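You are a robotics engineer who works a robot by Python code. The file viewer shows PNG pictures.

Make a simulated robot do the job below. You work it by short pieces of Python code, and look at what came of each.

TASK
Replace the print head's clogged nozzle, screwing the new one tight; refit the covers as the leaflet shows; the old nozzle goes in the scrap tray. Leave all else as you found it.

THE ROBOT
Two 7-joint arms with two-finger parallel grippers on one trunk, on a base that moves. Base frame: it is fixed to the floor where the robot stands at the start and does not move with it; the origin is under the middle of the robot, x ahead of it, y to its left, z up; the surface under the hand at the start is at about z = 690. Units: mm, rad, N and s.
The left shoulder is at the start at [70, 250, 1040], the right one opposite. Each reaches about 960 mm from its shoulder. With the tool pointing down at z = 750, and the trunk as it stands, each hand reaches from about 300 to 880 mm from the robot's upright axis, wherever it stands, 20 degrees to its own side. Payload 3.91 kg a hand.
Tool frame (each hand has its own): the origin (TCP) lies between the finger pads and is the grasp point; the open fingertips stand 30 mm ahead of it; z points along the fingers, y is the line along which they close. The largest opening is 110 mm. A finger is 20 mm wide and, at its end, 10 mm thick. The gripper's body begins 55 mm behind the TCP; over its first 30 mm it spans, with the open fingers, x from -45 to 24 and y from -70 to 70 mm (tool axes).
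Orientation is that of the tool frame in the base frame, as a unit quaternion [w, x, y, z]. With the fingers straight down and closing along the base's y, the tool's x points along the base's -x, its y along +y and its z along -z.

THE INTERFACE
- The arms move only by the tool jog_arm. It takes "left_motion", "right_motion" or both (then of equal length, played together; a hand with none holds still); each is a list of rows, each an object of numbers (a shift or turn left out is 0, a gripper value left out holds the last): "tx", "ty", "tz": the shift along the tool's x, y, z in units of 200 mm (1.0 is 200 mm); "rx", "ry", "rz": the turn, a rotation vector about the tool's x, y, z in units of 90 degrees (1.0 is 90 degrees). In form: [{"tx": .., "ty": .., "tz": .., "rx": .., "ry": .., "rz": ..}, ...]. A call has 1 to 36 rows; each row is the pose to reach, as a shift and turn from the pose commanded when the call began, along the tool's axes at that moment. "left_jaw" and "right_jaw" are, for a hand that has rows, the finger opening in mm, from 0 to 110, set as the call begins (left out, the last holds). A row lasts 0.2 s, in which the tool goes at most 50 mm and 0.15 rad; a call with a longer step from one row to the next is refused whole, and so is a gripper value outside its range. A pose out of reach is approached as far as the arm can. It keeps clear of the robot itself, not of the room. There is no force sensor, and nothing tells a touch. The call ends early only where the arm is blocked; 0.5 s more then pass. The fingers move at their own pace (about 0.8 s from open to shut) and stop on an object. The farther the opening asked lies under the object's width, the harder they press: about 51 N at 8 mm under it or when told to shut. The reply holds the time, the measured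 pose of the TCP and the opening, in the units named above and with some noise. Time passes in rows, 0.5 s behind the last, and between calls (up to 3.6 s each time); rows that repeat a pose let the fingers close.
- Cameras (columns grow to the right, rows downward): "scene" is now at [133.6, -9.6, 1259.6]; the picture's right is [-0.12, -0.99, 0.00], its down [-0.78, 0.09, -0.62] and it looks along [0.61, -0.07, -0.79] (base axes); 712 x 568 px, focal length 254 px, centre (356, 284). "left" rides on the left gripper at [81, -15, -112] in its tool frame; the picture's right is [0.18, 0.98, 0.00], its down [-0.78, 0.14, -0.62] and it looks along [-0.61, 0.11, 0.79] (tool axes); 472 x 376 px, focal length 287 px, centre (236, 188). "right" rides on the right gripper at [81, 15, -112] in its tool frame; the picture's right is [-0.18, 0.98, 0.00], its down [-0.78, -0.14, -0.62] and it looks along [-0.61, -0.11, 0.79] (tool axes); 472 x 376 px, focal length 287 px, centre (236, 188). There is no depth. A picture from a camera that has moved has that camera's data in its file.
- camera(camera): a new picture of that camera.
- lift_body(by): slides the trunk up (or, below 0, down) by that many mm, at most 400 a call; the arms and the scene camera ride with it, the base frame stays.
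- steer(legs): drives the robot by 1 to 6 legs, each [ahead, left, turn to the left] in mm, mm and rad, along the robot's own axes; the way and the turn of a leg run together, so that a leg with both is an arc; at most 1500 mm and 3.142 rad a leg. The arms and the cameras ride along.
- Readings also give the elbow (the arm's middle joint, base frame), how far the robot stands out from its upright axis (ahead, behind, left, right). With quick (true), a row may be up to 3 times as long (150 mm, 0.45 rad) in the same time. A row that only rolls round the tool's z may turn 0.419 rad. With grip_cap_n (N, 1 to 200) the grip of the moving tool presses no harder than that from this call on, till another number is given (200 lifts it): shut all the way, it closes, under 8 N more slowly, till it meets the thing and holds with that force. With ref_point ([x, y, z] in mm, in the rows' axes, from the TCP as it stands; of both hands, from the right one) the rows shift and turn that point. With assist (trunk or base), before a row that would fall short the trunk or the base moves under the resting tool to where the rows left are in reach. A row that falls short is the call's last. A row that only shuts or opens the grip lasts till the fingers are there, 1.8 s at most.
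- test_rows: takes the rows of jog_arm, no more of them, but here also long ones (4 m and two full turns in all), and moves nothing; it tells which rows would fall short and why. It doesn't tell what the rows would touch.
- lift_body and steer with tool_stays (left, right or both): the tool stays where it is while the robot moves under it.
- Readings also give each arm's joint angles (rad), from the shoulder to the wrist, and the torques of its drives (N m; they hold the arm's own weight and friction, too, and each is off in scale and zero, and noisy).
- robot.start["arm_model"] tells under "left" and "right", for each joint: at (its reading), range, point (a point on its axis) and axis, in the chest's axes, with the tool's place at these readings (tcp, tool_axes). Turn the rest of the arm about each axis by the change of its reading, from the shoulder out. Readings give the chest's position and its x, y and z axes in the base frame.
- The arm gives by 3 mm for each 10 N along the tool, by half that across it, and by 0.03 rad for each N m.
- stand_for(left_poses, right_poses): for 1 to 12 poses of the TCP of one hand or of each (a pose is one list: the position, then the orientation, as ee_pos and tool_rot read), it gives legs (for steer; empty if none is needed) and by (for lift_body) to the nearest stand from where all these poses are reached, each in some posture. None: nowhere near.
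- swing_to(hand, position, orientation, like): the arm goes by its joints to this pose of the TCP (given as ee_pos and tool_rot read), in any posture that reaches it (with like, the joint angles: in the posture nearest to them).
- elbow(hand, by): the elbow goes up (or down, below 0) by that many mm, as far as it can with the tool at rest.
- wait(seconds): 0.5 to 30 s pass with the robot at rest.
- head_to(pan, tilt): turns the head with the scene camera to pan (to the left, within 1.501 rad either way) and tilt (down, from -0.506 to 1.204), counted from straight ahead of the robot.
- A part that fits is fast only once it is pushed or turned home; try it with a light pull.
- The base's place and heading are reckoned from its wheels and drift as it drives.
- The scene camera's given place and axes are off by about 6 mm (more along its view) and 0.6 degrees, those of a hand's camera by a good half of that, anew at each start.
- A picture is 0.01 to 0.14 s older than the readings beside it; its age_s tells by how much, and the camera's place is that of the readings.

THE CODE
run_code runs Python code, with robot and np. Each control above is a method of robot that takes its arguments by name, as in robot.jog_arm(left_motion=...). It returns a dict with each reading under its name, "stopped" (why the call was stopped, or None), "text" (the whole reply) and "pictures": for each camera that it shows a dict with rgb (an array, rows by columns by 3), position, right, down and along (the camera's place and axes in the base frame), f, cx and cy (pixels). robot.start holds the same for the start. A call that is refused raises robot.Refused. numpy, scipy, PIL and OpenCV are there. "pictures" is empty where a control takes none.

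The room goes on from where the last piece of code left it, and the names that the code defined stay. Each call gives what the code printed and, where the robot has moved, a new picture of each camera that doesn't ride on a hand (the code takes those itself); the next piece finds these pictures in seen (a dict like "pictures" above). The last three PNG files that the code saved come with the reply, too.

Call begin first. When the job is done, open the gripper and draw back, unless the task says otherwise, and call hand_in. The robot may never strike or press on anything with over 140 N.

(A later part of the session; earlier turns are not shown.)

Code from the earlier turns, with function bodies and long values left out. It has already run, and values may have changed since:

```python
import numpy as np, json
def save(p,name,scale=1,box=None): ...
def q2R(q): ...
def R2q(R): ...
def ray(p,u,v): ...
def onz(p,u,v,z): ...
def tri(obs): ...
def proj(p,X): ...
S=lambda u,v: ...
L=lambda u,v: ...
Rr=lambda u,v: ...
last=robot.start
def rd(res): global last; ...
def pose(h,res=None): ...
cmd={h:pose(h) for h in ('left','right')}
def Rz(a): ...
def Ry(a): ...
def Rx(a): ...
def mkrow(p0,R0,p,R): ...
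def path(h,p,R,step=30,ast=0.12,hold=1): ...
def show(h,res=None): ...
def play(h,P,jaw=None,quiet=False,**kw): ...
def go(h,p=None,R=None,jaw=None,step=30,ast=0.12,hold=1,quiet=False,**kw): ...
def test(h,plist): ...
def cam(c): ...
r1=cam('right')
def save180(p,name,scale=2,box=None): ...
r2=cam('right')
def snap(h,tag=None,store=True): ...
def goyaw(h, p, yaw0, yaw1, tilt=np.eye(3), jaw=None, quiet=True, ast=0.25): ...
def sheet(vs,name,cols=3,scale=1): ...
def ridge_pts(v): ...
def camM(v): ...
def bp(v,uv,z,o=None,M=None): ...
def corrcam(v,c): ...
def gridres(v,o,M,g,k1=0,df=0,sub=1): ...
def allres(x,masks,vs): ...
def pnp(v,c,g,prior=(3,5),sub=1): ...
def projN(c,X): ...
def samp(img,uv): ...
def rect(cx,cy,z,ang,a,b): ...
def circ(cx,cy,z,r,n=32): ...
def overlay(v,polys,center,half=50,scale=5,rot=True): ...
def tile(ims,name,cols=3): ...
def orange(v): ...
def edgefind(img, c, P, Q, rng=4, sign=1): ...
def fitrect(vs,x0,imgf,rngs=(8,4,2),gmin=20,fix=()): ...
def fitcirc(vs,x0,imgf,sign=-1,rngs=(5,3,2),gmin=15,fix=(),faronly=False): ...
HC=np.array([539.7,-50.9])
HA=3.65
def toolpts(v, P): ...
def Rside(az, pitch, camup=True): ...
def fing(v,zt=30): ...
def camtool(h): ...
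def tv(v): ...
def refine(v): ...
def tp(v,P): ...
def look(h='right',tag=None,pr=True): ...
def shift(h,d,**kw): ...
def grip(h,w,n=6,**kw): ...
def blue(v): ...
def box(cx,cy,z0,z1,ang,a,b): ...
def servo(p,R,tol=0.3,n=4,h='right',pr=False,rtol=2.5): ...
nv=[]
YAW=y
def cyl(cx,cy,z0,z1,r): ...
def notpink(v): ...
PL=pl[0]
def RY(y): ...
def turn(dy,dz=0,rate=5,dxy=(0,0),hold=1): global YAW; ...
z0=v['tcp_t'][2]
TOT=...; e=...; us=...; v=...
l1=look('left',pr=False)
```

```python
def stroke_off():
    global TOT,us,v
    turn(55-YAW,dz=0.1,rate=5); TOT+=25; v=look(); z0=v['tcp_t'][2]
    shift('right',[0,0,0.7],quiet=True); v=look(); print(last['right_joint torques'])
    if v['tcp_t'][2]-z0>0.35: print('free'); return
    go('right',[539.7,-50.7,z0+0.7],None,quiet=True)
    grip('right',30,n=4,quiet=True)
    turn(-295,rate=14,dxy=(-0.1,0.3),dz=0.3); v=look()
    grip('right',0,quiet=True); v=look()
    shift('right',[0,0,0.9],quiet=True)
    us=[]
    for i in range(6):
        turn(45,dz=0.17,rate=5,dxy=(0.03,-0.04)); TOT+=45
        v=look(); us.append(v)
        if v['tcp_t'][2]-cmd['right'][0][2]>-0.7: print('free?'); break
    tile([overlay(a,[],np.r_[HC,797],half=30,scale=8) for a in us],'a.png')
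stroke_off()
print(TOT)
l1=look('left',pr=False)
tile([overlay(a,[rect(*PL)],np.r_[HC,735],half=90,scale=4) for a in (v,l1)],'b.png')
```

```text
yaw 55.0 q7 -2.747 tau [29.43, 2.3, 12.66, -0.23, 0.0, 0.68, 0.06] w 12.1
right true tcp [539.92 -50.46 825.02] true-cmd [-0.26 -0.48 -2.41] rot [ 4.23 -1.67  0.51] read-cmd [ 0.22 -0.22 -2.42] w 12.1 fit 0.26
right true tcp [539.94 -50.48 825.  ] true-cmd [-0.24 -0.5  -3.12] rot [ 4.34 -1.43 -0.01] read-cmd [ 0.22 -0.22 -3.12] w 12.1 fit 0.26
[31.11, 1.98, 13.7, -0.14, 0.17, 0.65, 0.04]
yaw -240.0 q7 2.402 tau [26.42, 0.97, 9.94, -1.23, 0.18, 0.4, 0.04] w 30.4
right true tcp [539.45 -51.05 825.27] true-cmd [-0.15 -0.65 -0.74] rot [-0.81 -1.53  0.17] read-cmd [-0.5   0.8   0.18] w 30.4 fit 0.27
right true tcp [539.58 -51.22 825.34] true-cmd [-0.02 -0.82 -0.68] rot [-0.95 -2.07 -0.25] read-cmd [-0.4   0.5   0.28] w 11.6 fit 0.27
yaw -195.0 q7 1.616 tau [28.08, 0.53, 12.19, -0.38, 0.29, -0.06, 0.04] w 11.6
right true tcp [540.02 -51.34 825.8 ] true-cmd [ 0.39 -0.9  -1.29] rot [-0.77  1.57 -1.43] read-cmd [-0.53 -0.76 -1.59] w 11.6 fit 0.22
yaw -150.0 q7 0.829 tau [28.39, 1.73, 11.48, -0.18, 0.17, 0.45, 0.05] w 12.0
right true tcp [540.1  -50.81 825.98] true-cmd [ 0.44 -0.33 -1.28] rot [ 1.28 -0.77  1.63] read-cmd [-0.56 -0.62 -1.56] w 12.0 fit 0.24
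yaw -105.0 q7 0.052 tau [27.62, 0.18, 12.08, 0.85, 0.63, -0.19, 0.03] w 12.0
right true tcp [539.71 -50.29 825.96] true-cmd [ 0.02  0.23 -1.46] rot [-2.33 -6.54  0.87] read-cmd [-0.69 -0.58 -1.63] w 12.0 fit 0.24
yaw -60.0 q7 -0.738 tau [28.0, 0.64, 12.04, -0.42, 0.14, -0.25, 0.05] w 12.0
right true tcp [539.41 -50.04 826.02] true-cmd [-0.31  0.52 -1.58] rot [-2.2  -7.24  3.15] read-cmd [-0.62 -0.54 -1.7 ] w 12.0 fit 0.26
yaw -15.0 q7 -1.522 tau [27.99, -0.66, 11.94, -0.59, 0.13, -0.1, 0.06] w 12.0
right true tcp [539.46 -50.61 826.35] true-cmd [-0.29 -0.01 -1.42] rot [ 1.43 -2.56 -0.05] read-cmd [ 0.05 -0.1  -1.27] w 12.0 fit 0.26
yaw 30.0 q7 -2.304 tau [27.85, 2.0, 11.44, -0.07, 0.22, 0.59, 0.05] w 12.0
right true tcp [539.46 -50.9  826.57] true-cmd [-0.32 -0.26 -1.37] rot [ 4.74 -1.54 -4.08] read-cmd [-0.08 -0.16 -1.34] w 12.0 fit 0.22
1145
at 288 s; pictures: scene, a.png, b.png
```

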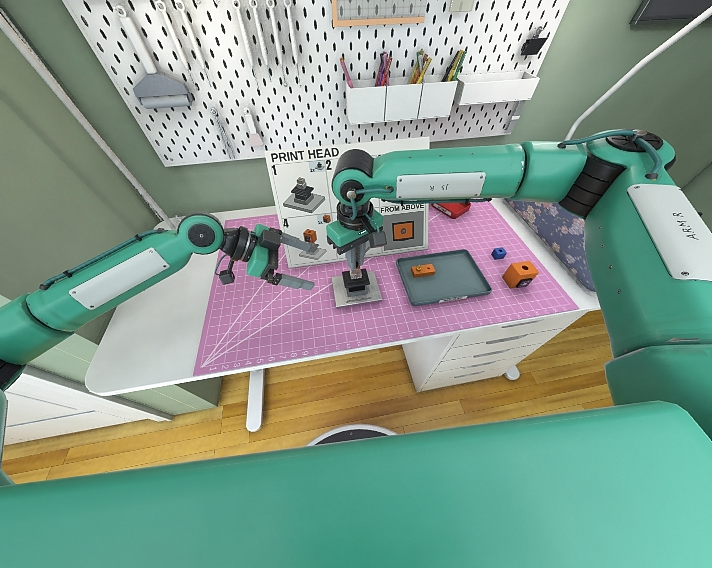

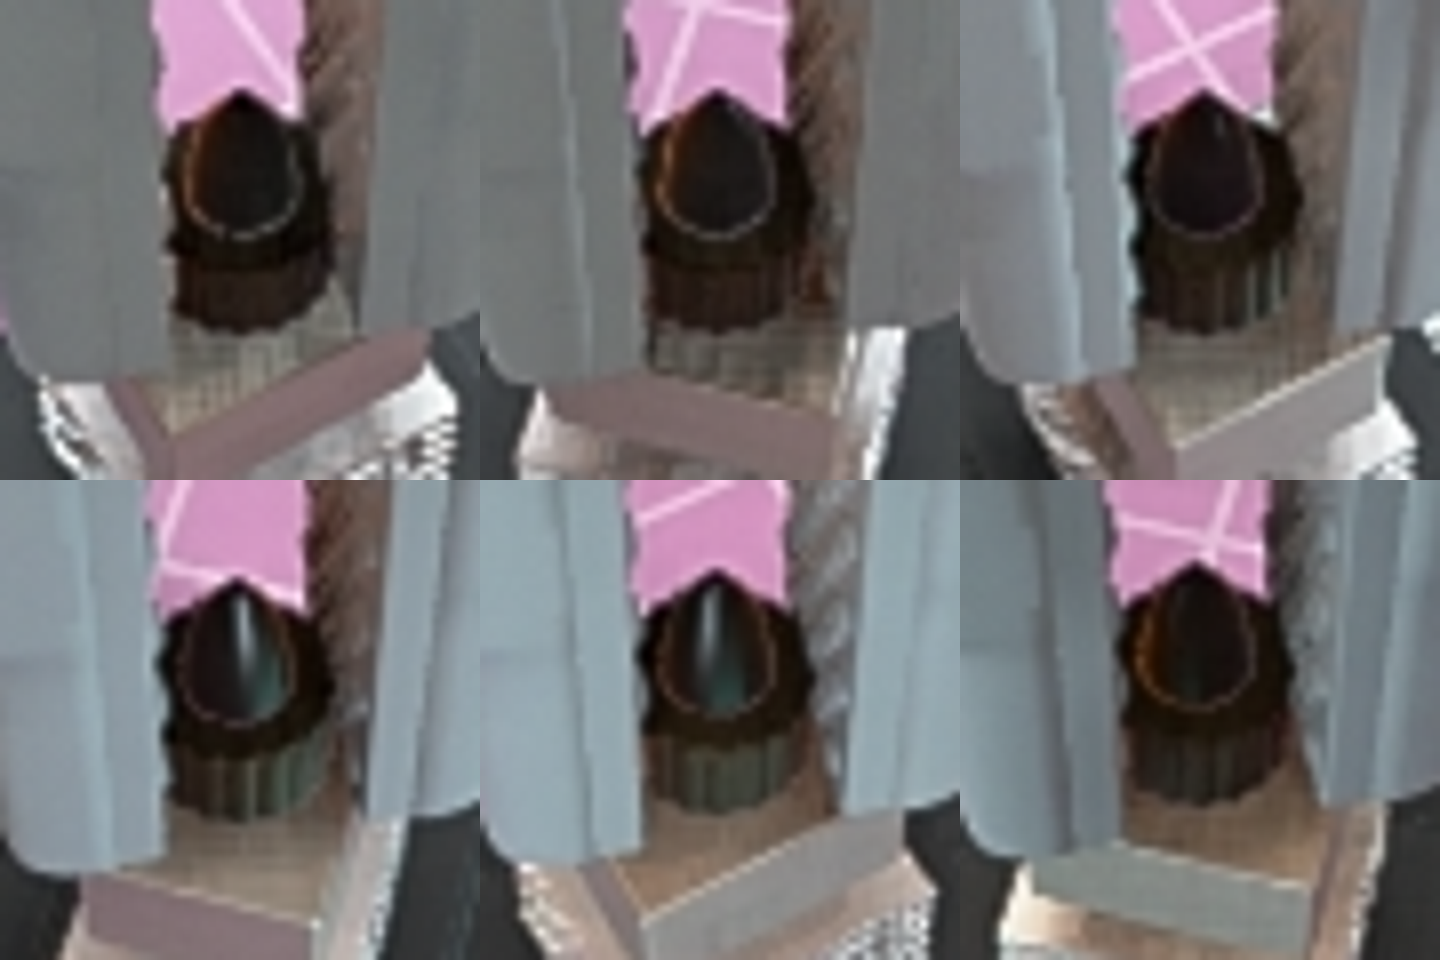

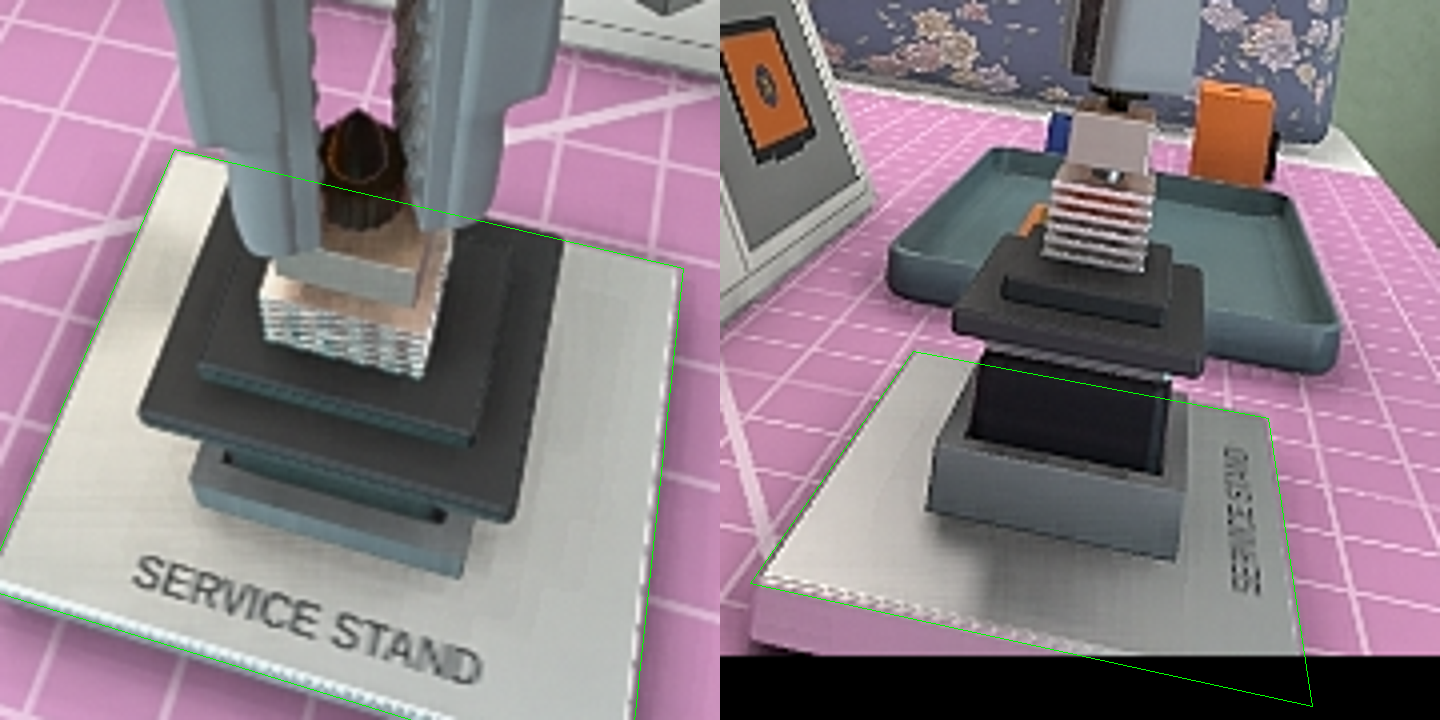

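```python
stroke_off()
print(TOT)
l1=look('left',pr=False)
tile([overlay(a,[rect(*PL)],np.r_[HC,735],half=90,scale=4) for a in (v,l1)],'b.png')
```

```text
yaw 55.0 q7 -2.742 tau [27.93, 1.13, 10.89, -0.71, 0.32, 0.74, 0.03] w 12.0
right true tcp [539.3  -51.13 826.56] true-cmd [-0.48 -0.49 -1.48] rot [ 4.46 -3.56 -5.03] read-cmd [-0.08 -0.06 -1.34] w 12.0 fit 0.27
right true tcp [539.36 -51.14 826.5 ] true-cmd [-0.42 -0.5  -2.24] rot [ 4.56 -3.1  -5.23] read-cmd [-0.08 -0.06 -2.04] w 12.0 fit 0.26
[28.54, 1.53, 11.01, 0.11, 0.24, 0.63, 0.06]
yaw -240.0 q7 2.402 tau [26.45, 1.33, 10.1, -1.11, 0.27, 0.24, 0.04] w 30.2
right true tcp [539.81 -51.31 826.83] true-cmd [ 0.21 -0.91 -0.73] rot [ 6.71 -1.88 -0.16] read-cmd [-0.7   0.4  -0.86] w 30.2 fit 0.28
right true tcp [539.9  -50.73 826.34] true-cmd [ 0.3  -0.33 -1.22] rot [ 6.78 -1.56 -0.41] read-cmd [-0.1  -1.   -0.66] w 11.5 fit 0.26
yaw -195.0 q7 1.62 tau [28.0, 1.42, 11.45, -0.59, -0.02, 0.53, 0.02] w 11.6
right true tcp [539.67 -50.8  826.75] true-cmd [ 0.04 -0.36 -1.88] rot [ 3.04 -0.54 -4.69] read-cmd [-0.53 -1.06 -1.43] w 11.5 fit 0.22
yaw -150.0 q7 0.833 tau [28.6, -0.12, 12.1, -0.92, 0.07, -0.07, 0.06] w 12.3
right true tcp [539.65 -50.99 827.18] true-cmd [-0.01 -0.51 -1.62] rot [-0.78 -1.35 -1.26] read-cmd [-1.16 -1.02 -1.3 ] w 12.3 fit 0.24
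yaw -105.0 q7 0.049 tau [28.61, 0.07, 12.45, -0.06, 0.23, -0.28, 0.09] w 12.3
right true tcp [539.6  -50.73 827.19] true-cmd [-0.09 -0.21 -1.78] rot [-3.77 -6.29  2.17] read-cmd [-0.99 -1.18 -1.37] w 12.3 fit 0.24
yaw -60.0 q7 -0.737 tau [28.03, 0.19, 11.94, -0.38, 0.2, -0.13, 0.01] w 12.3
right true tcp [539.62 -50.45 827.28] true-cmd [-0.1   0.11 -1.86] rot [-3.62 -6.94 -1.24] read-cmd [-0.72 -0.84 -0.84] w 12.3 fit 0.26
yaw -15.0 q7 -1.524 tau [27.48, -0.03, 12.31, 1.11, 0.63, -0.2, 0.05] w 12.3
right true tcp [539.77 -50.83 827.54] true-cmd [ 0.02 -0.23 -1.77] rot [ 5.44 -4.78  2.1 ] read-cmd [-0.55 -0.6  -0.91] w 12.3 fit 0.26
yaw 30.0 q7 -2.309 tau [27.06, 0.7, 10.16, -0.23, 0.37, 0.27, 0.03] w 12.3
right true tcp [539.32 -50.25 829.82] true-cmd [-0.46  0.39  0.34] rot [ 3.08 -1.04 -0.49] read-cmd [-0.98  0.64  1.12] w 12.3 fit 0.22
free?
1440
at 317 s; pictures: scene, a.png, b.png
```

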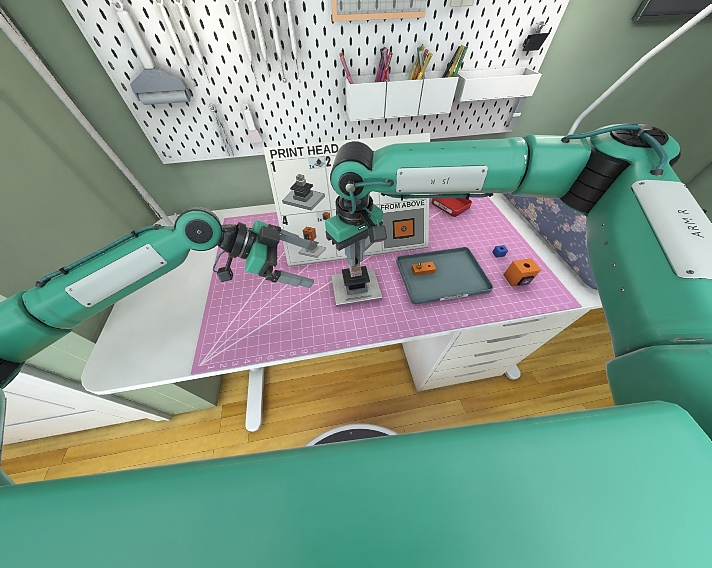

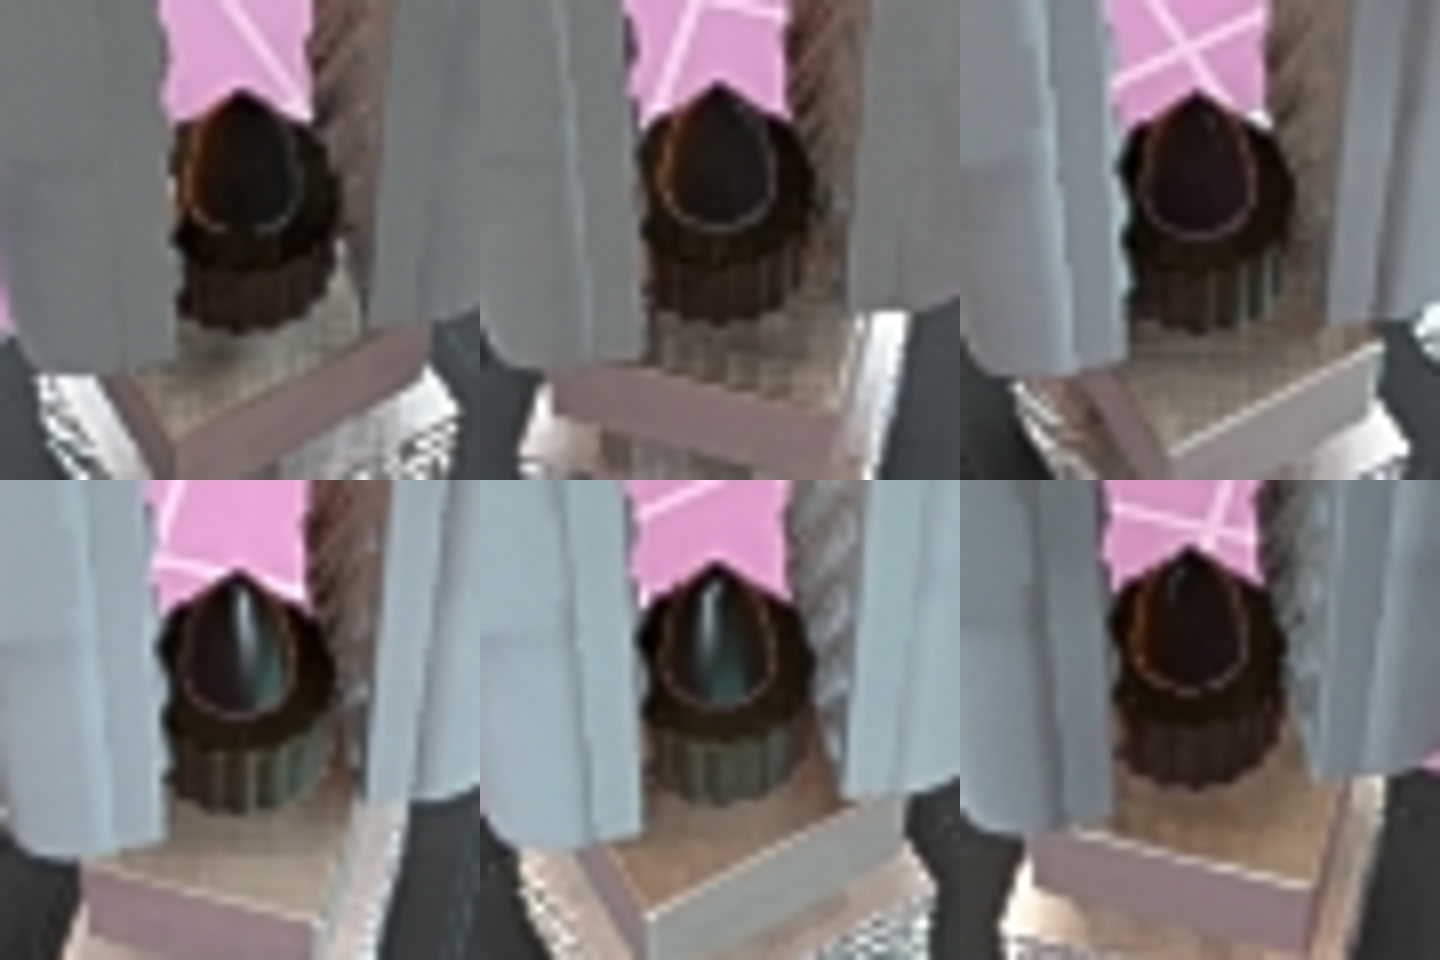

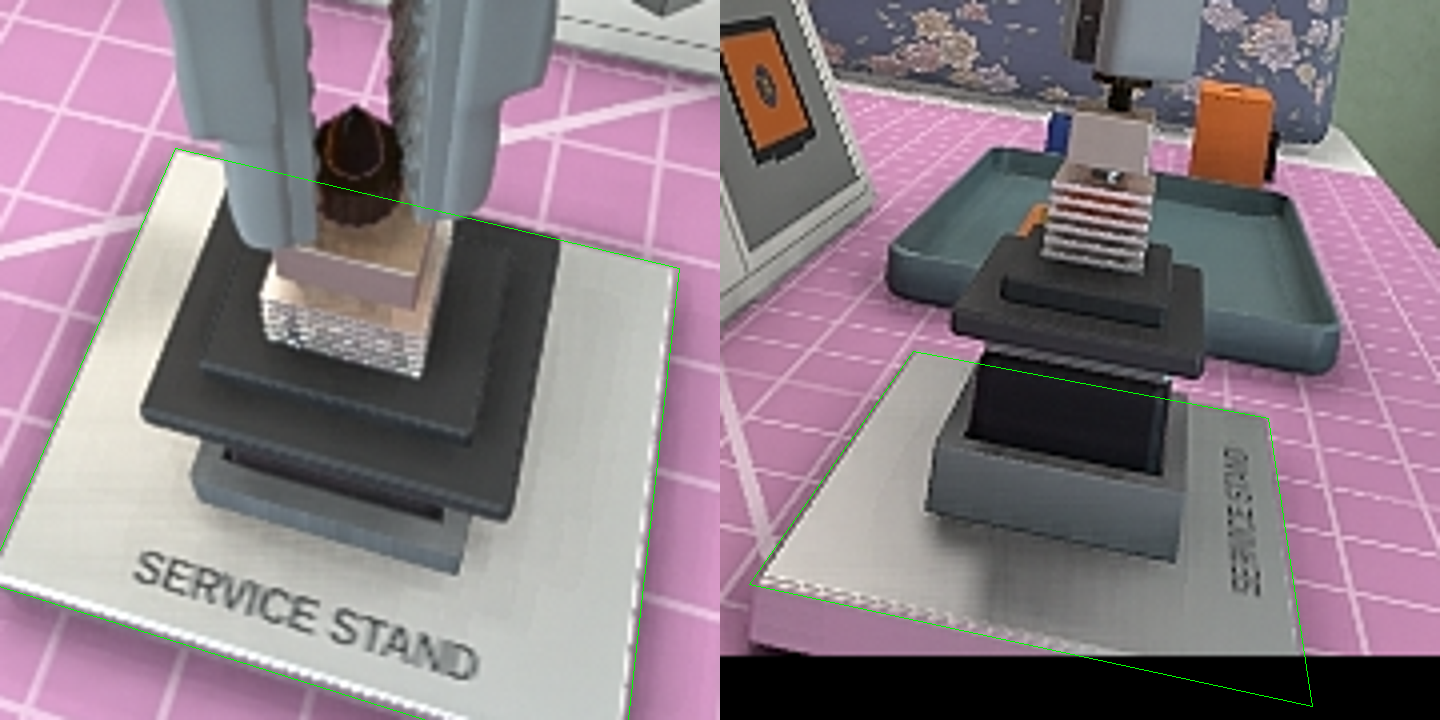

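```python
shift('right',[0,0,5],step=1.5,quiet=True); v=look(); la=look('left',pr=False)
shift('right',[0,0,12],step=3,quiet=True); v=look(); lb=look('left',pr=False)
tile([overlay(a,[circ(*HC,792.5,3),circ(*HC,792.5,7)],np.r_[HC,805],half=35,scale=9) for a in (la,lb)],'a.png')
shift('right',[0,0,40],step=15,quiet=True)
print(last['chest position'],last['trunk travel left (down, up)'],last['robot x, y, heading'])
# scrap tray corners from earlier hand views
def c180(p,x,y,s=2.5): return (p,472-x/s,376-y/s)
for a,b in (((922,690),(922,574)),((1092,738),(1098,622)),((1045,800),(1048,682))):
    print(tri([c180(r1,*a),c180(r2,*b)]), onz(*c180(r1,*a),716),onz(*c180(r2,*b),716))
for p in ([860,-440,850],[860,-440,760]):
    print(test('right',[([600,-440,900],RY(0)),(p,RY(0))]))
```

```text
right true tcp [538.97 -51.26 833.42] true-cmd [-0.81 -0.62 -1.05] rot [ 3.09 -1.03 -1.06] read-cmd [-0.78 -1.56  0.42] w 12.3 fit 0.21
right true tcp [539.09 -51.08 846.75] true-cmd [-0.69 -0.44  0.27] rot [ 2.76 -1.12 -1.16] read-cmd [-1.98 -0.46  0.52] w 12.3 fit 0.21
[3.9, 1.0, 1020.8] [-456.0, 484.0] [2.3, 1.2, 0.001]
(array([ 937.8 , -431.64,  719.66]), [0.16966161703608332, 0.16966161703602797]) [ 944.81 -435.74  716.  ] [ 943.84 -435.52  716.  ]
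(array([ 854.38, -495.69,  713.23]), [0.9571818970563095, 0.9571818970564365]) [ 848.79 -490.79  716.  ] [ 852.06 -493.42  716.  ]
(array([ 821.79, -435.92,  703.18]), [1.3679790784789012, 1.3679790784790167]) [ 803.27 -421.28  716.  ] [ 808.27 -423.9   716.  ]
right hand would fall short: row 2 (row 2: joint 7 at its end (1 is at the shoulder); short by 85.0 mm and 0.0 rad; no clear posture reaches the last pose from here; it does with the base 100.0 mm ahead and 0.0 to the left; with assist the robot looks for a place from which the rows are in reach)
right hand would fall short: row 2 (row 2: joint 7 at its end (1 is at the shoulder); short by 94.0 mm and 0.0 rad; no clear posture reaches the last pose from here; it does with the base 100.0 mm ahead and 0.0 to the left and the trunk moved by -150.0; with assist the robot looks for a place from which the rows are in reach)
at 322 s; pictures: scene, a.png
```

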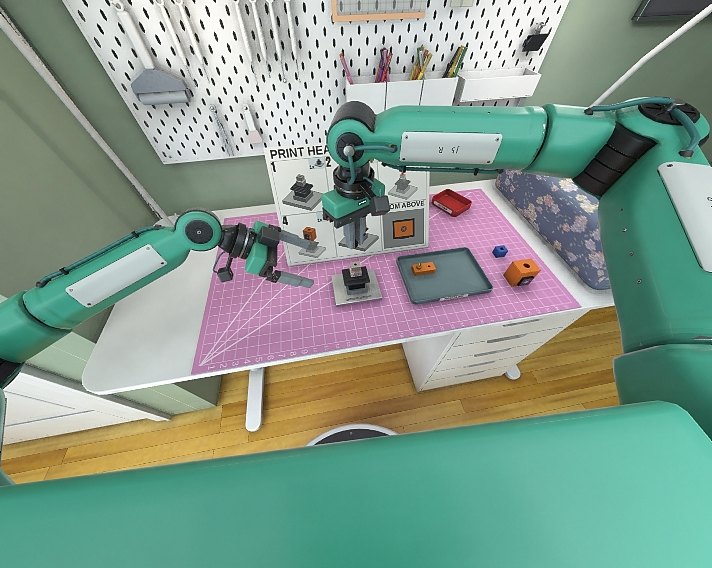

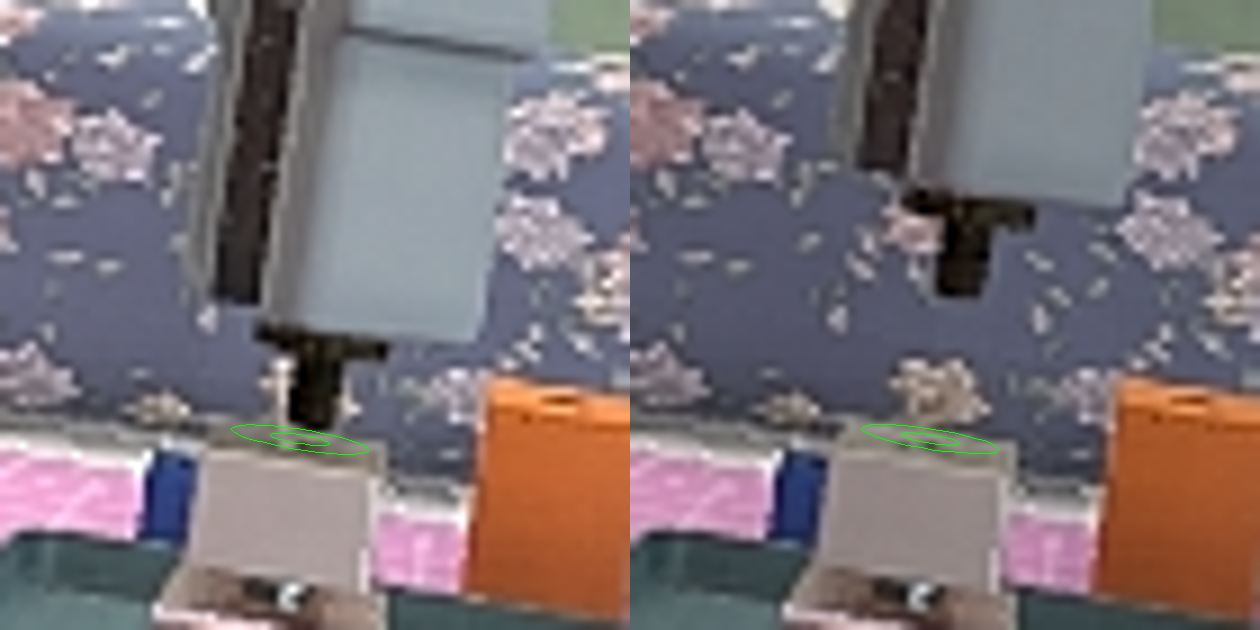

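```python
TC=np.array([872,-428.])
for pit in (60,50,42):
    R=Rside(-12,pit,False)
    print(pit,test('right',[([540,-300,890],RY(-12)),([680,-420,880],R),([TC[0]-20,TC[1]+4,800],R),([TC[0]-18,TC[1]+4,728],R)]))
```

```text
60 every row is in reach
50 every row is in reach
42 every row is in reach
at 322 s; pictures: scene
```

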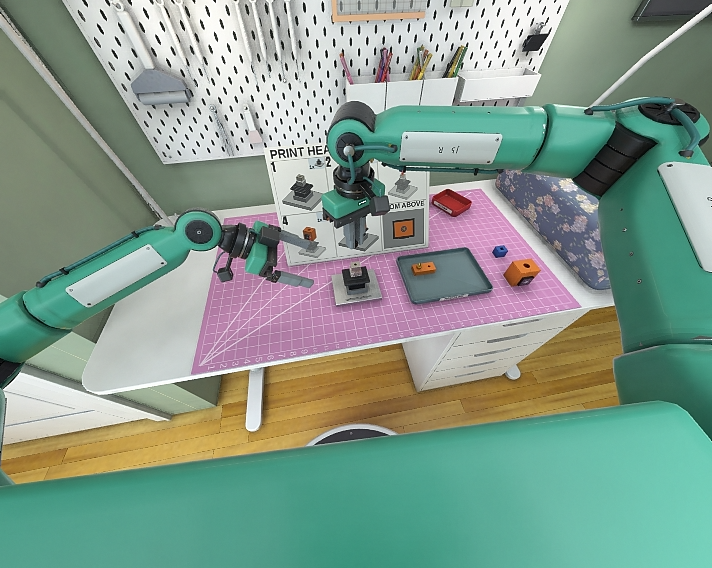

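```python
RT=Rside(-12,54,False)
go('right',[540,-300,890],RY(-12),quiet=True)
go('right',[680,-425,880],RT,quiet=True)
va=look()
go('right',[790,-430,830],RT,step=20,quiet=True)
vb=look(); print(last['right_elbow'])
save180(va,'a.png'); save180(vb,'b.png')
```

```text
right true tcp [ 677.43 -426.05  877.33] true-cmd [-2.57 -1.05 -2.67] rot [ 0.73  0.2  -2.21] read-cmd [-2.2 -1.4 -1.2] w 12.3 fit 0.16
right true tcp [ 788.26 -429.9   829.91] true-cmd [-1.74  0.1  -0.09] rot [ 0.47  0.39 -2.64] read-cmd [-1.8  0.6  2. ] w 12.3 fit 0.18
[336.0, -550.3, 1024.0]
at 330 s; pictures: scene, a.png, b.png
```

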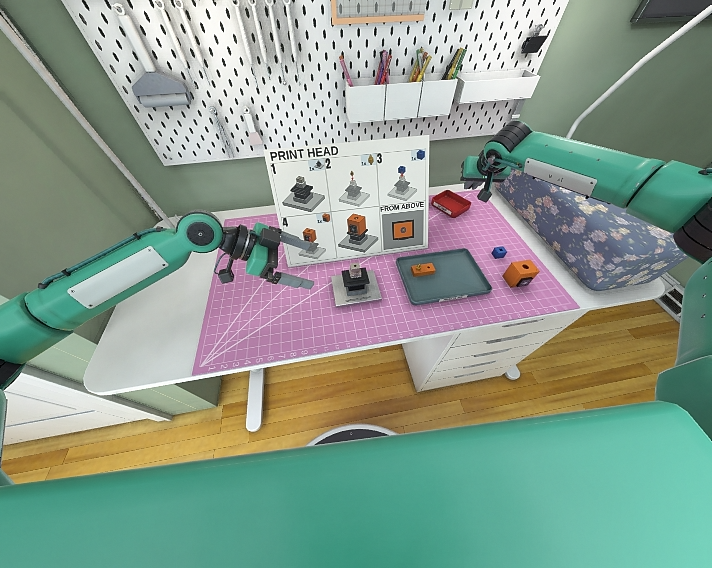

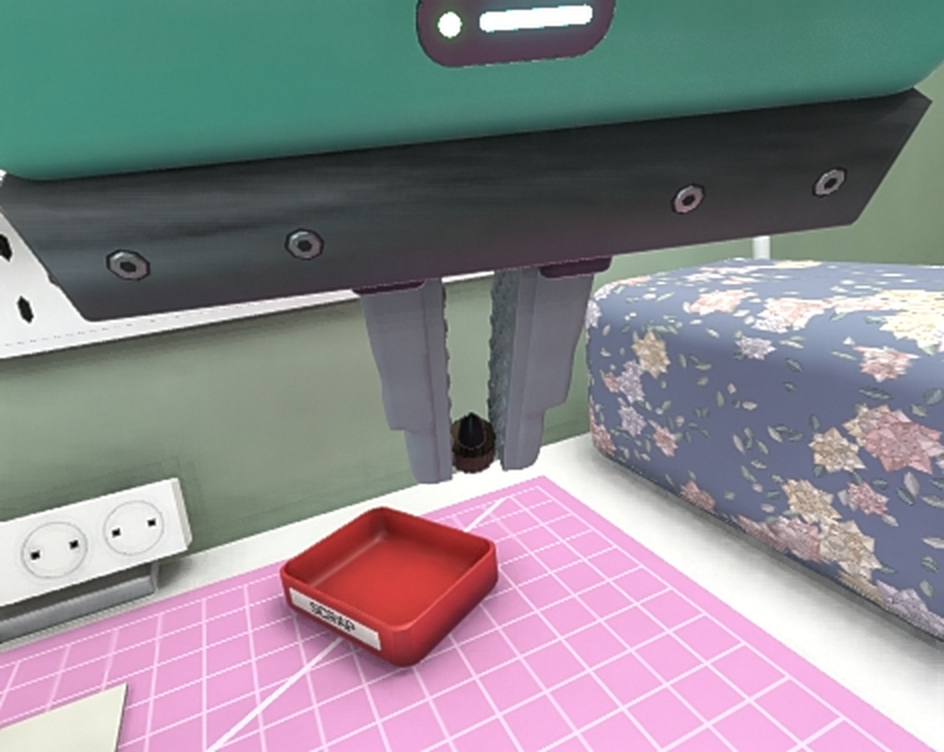

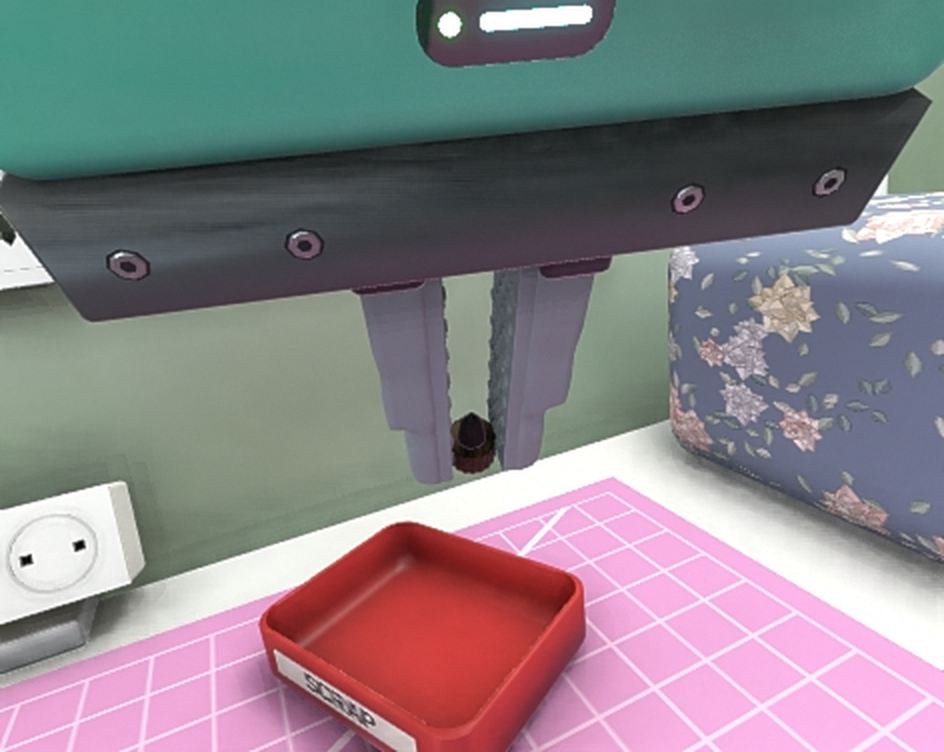

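```python
cs=[]
for a,b in (((381,508),(402,523)),((494,545),(581,583)),((403,638),(446,742)),((281,571),(262,622))):
    X,e=tri([c180(va['c'],*a,2),c180(vb['c'],*b,2)]); print(X,e, onz(*c180(vb['c'],*b,2),718)); cs.append(onz(*c180(vb['c'],*b,2),718))
TC=np.mean(cs,0)[:2]; print(TC)
zt=RT[:,2]
def tipat(z): return np.r_[TC,z]-zt*30
go('right',tipat(760),RT,step=15,quiet=True); v=look()
go('right',tipat(730),RT,step=8,quiet=True); v=look()
print(tp(v,[[0,0,30],[0,0,38],[10,0,30]]))
save180(v,'b.png')
```

```text
[ 945.04 -434.11  708.9 ] [0.36069083955158066, 0.3606908395515423] [ 928.89 -431.19  718.  ]
[ 835.7  -482.38  723.32] [0.029640222208115994, 0.02964022220818205] [ 841.84 -485.74  718.  ]
[ 811.87 -415.4   701.63] [1.1319577832754528, 1.1319577832753596] [ 797.38 -411.67  718.  ]
[ 878.11 -360.74  722.39] [0.1961528244841965, 0.1961528244842707] [ 884.22 -360.15  718.  ]
[ 863.08 -422.19]
right true tcp [ 843.7  -419.45  783.  ] true-cmd [-2.13 -0.93 -1.27] rot [ 0.01  1.18 -2.68] read-cmd [-1.54  0.42 -0.47] w 12.3 fit 0.19
right true tcp [ 844.68 -419.2   753.95] true-cmd [-1.16 -0.68 -0.32] rot [ 0.21  0.18 -2.91] read-cmd [ 1.26 -0.08  0.63] w 12.3 fit 0.23
[[ 861.91 -422.91  729.67]
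 [ 866.5  -423.9   723.2 ]
 [ 854.   -421.2   723.8 ]]
at 334 s; pictures: scene, b.png
```

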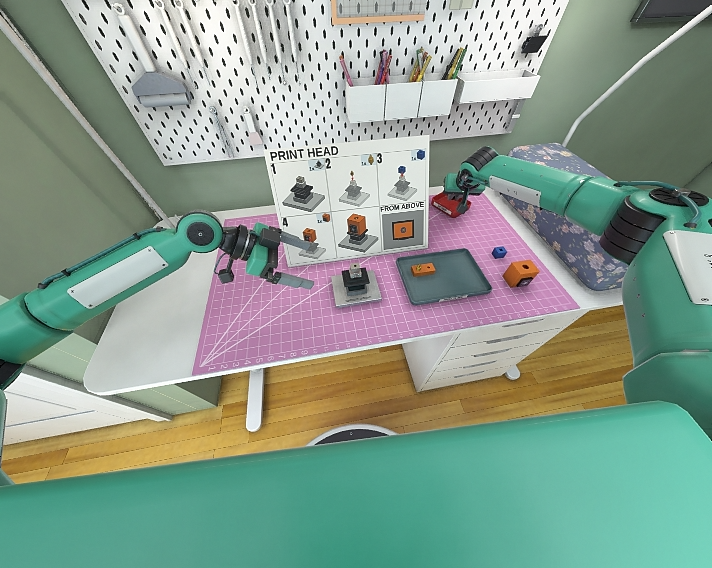

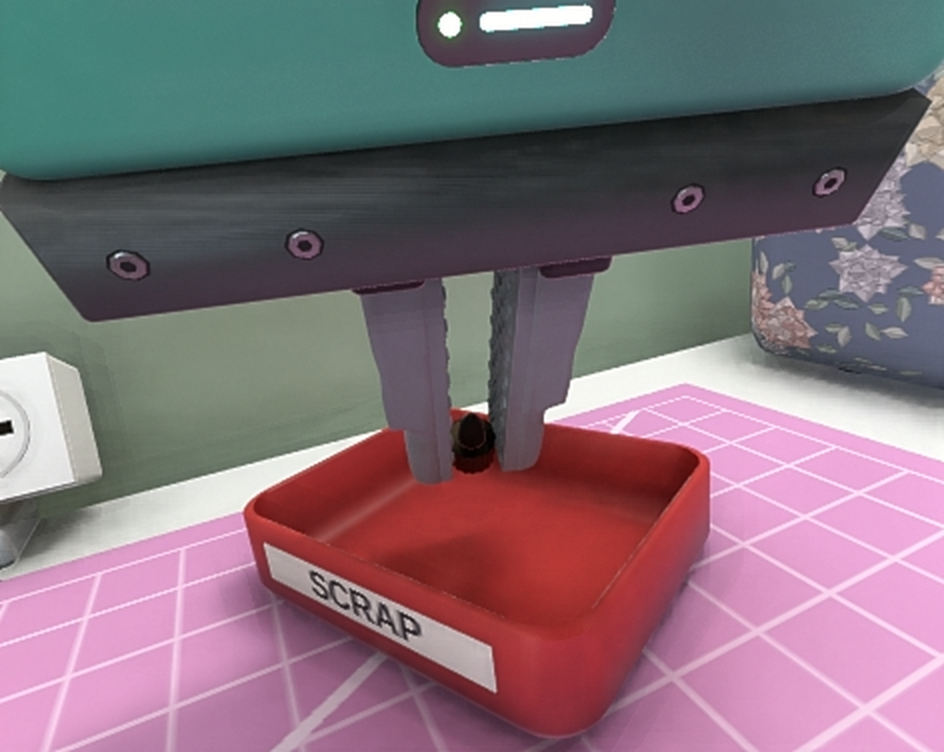

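```python
go('right',tipat(709),RT,step=5,quiet=True); v=look(); print(tp(v,[[0,0,38],[10,0,30]]))
save180(v,'a.png')
grip('right',26,n=6)
go('right',tipat(770),RT,step=10,quiet=True); v=look()
go('right',[790,-430,830],RT,step=20,quiet=True); v=look()
save180(v,'b.png')
```

```text
right true tcp [ 844.18 -418.89  732.48] true-cmd [-1.66 -0.37 -0.79] rot [ 0.46 -0.28 -2.85] read-cmd [-0.64  0.82 -0.07] w 12.3 fit 0.25
[[ 866.02 -423.59  701.74]
 [ 853.52 -420.89  702.33]]
right pos [ 845.3 -417.8  733.9] err [-0.54  0.72  0.63] rerr(mrad) [ 2.7  -1.48 -0.24] w 26.1 stop None 
   q [1.456, 0.698, -1.733, 1.026, -1.951, 0.808, -2.384] tau [30.73, 2.63, 8.31, -0.39, -0.22, -0.13, 0.04]
right true tcp [ 843.64 -418.61  793.54] true-cmd [-2.2  -0.08 -0.73] rot [ 0.61  1.64 -2.45] read-cmd [-1.14  0.02  0.13] w 26.1 fit 0.19
right true tcp [ 787.94 -429.53  829.27] true-cmd [-2.06  0.47 -0.73] rot [ 0.88  1.34 -2.79] read-cmd [-1.3 -0.1 -0.4] w 26.1 fit 0.18
at 342 s; pictures: scene, a.png, b.png
```

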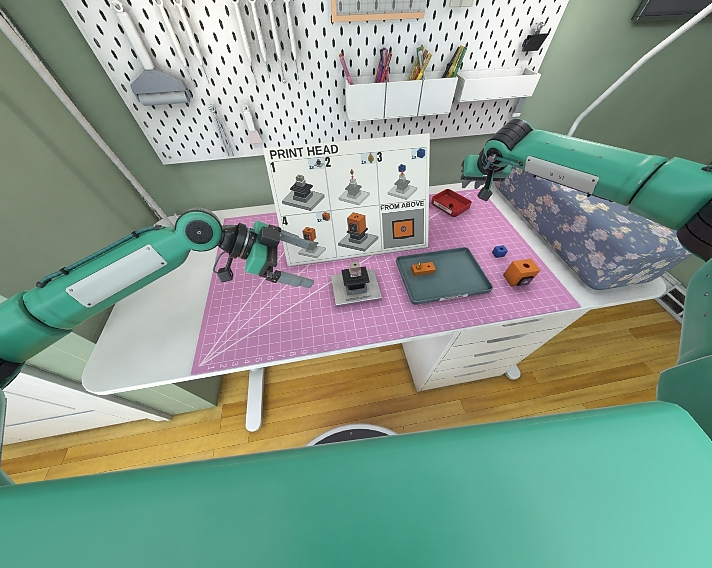

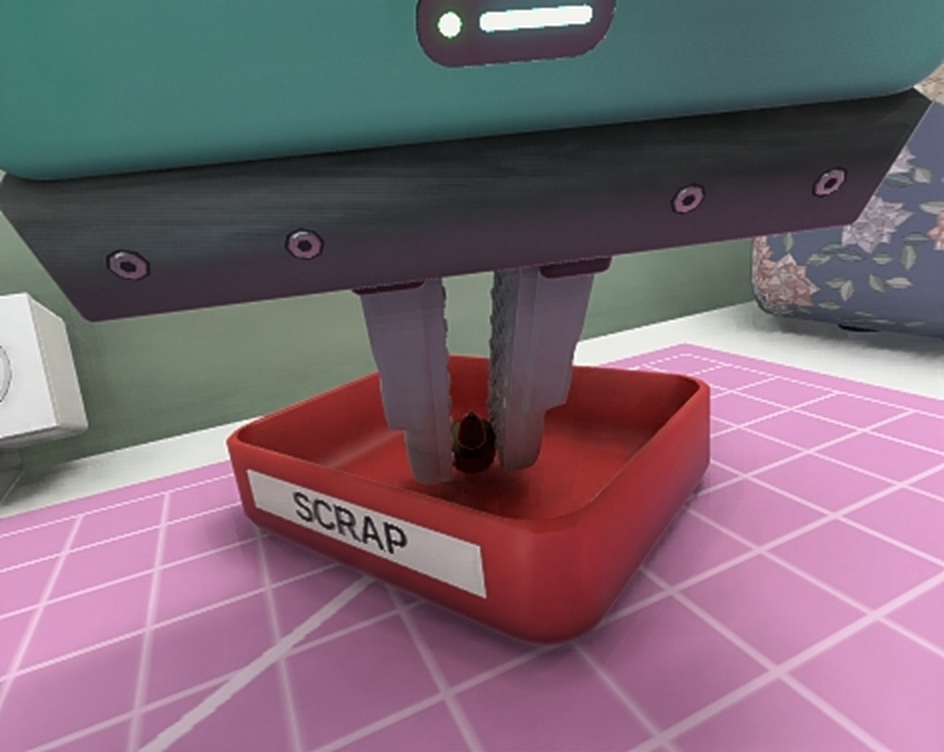

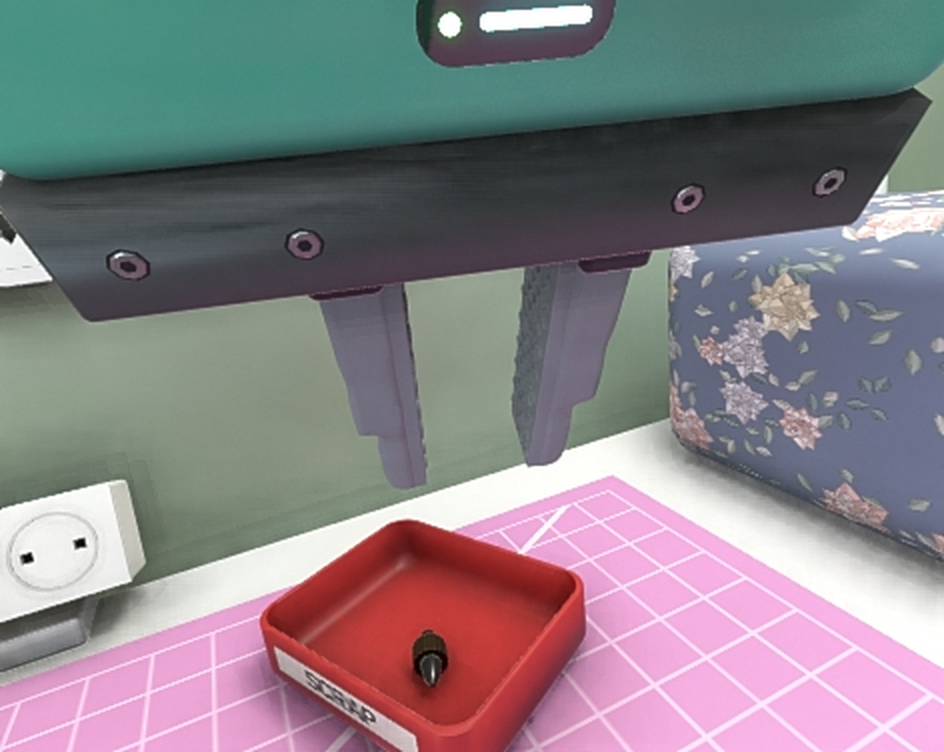

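```python
go('right',[680,-425,880],RT,quiet=True)
go('right',[540,-300,890],RY(-12),quiet=True)
go('right',[*HC,880],RY(HA),quiet=True,jaw=40)
go('right',[*HC,835],RY(HA),step=15,quiet=True); YAW=HA
hv=[look()]
turn(-60,rate=12); hv.append(look())
turn(110,rate=12); hv.append(look())
turn(-50,rate=12)
def lum(v): return np.asarray(v['rgb']).astype(float).mean(2)
hh=fitcirc(hv,[*HC,792.5,3.2],lum,sign=-1,rngs=(3,2,2),gmin=4); print(hh)
tile([overlay(v,[circ(*HC,792.5,3.3),rect(*HC,792.5,HA,9,11)],np.r_[HC,792],half=26,scale=9) for v in hv],'a.png')
NP=np.array([576.1,-227.8])
tile([overlay(v,cyl(*NP,713.7,722.7,7)+[np.array([[*NP,733.2]])],np.r_[NP,718],half=24,scale=10) for v in nv[:4]+nv[4:]],'b.png')
```

```text
right true tcp [539.18 -50.5  834.04] true-cmd [-0.52  0.4  -0.96] rot [-1.97 -1.8   3.37] read-cmd [-1.4 -0.3 -0.8] w 40.1 fit 0.24
yaw -56.4 q7 -0.799 tau [27.21, 1.27, 10.31, 0.08, 0.19, 0.25, -0.03] w 40.1
right true tcp [538.92 -50.36 834.66] true-cmd [-0.78  0.54 -0.34] rot [ 0.38 -3.2  -1.47] read-cmd [-0.2  0.2  1.1] w 40.1 fit 0.24
yaw 53.6 q7 -2.726 tau [26.27, 0.63, 10.02, -0.93, 0.1, 0.3, 0.14] w 40.1
right true tcp [538.97 -50.99 834.17] true-cmd [-0.73 -0.09 -0.83] rot [ 3.11 -3.51 -0.26] read-cmd [0.1 0.5 0.5] w 40.1 fit 0.27
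yaw 3.6 q7 -1.85 tau [26.91, 1.06, 11.01, -0.25, 0.12, 0.35, 0.01] w 40.1
(array([539.78, -50.62, 791.77,   3.36]), np.float64(0.1949698839538561), 96)
at 356 s; pictures: scene, a.png, b.png
```

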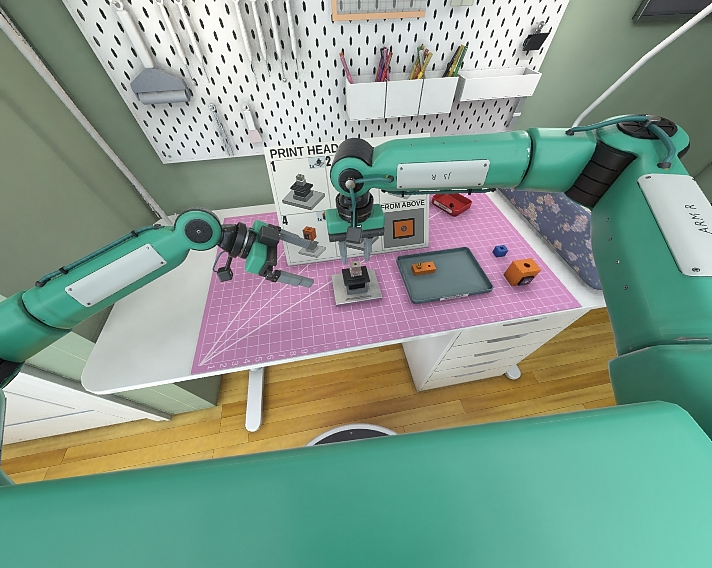

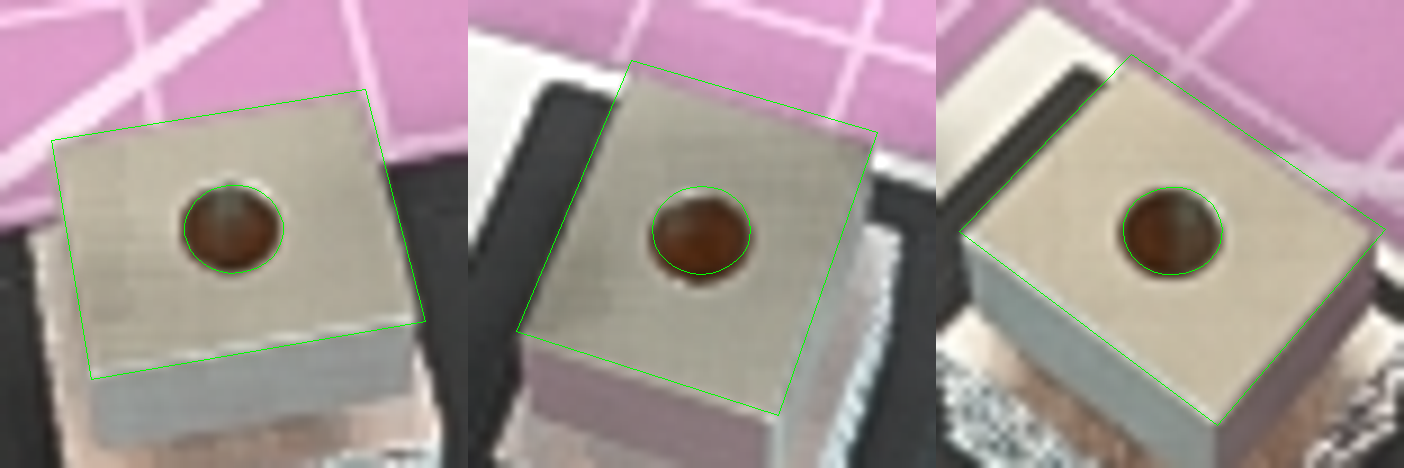

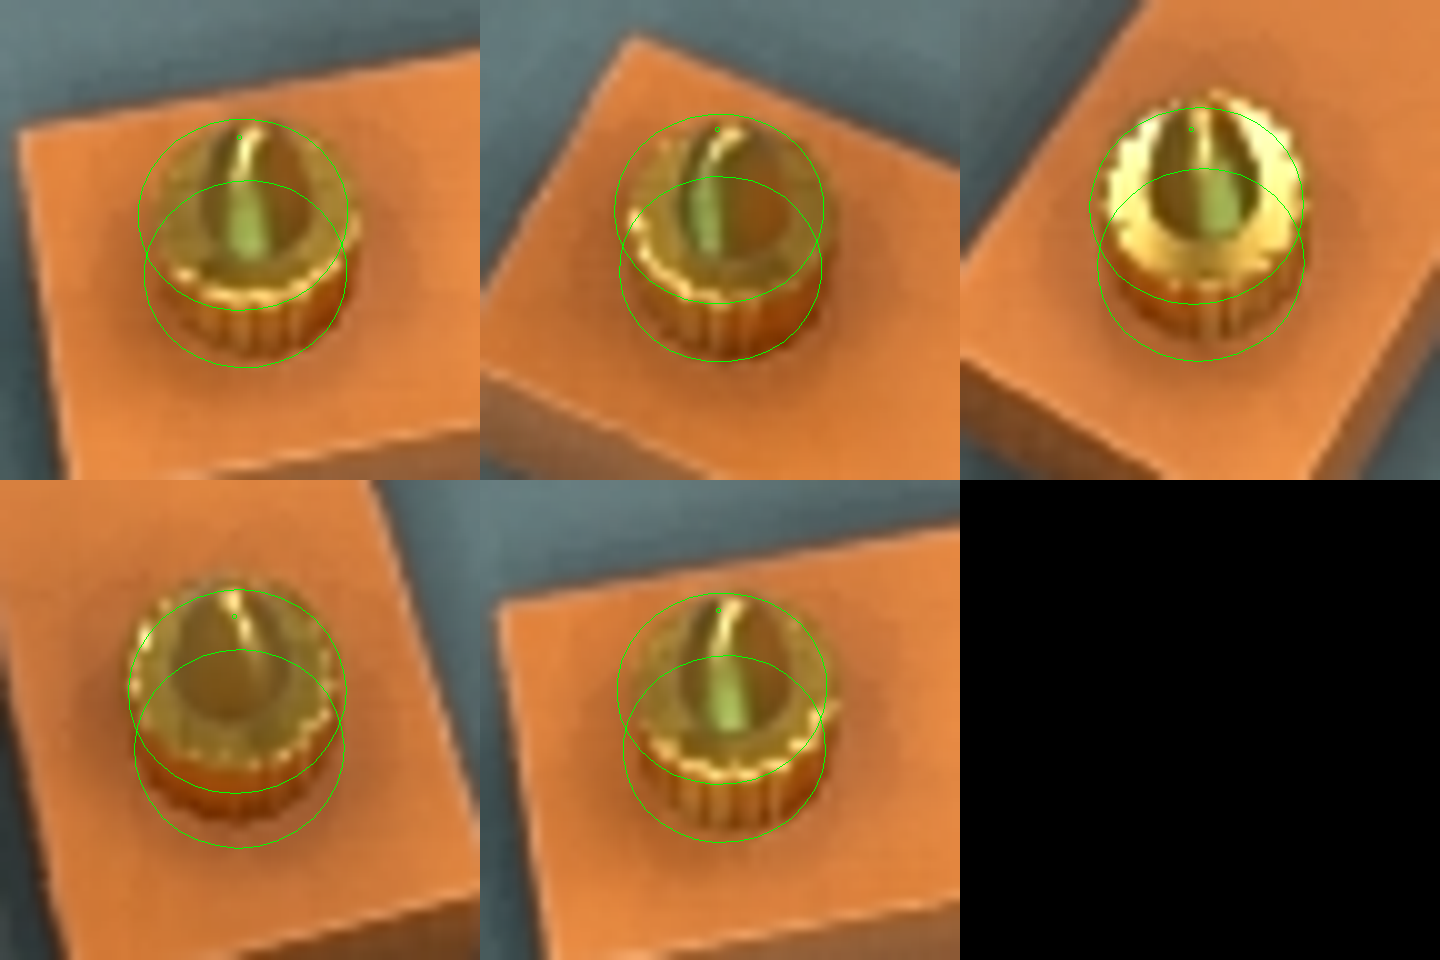

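```python
NP=np.array([576.2,-228.7]); HO=np.array([539.75,-50.75])
go('right',[*HC,870],RY(HA),quiet=True)
go('right',[*NP,870],RY(HA),quiet=True,jaw=30)
go('right',[NP[0]+0.6,NP[1]-0.4,765],RY(HA),step=20,quiet=True); v=look()
e=np.r_[NP,765]-v['tcp_t']
go('right',cmd['right'][0]+e+[0,0,-20.3],None,step=5,quiet=True); v=look()
tile([overlay(v,cyl(*NP,713.7,722.7,6.8)+[np.array([[*NP,733.2]])]+fing(v,28.5)[:2],np.r_[NP,718],half=40,scale=10)],'b.png')
```

```text
right true tcp [ 573.93 -228.87  763.97] true-cmd [-2.87  0.23 -1.03] rot [-2.56 -5.41  2.16] read-cmd [-2.4  1.9 -1.2] w 29.9 fit 0.27
right true tcp [ 577.41 -227.47  744.24] true-cmd [-1.66  1.46 -1.49] rot [-2.63 -9.51  1.26] read-cmd [-1.57  2.03 -0.83] w 29.9 fit 0.3
at 364 s; pictures: scene, b.png
```

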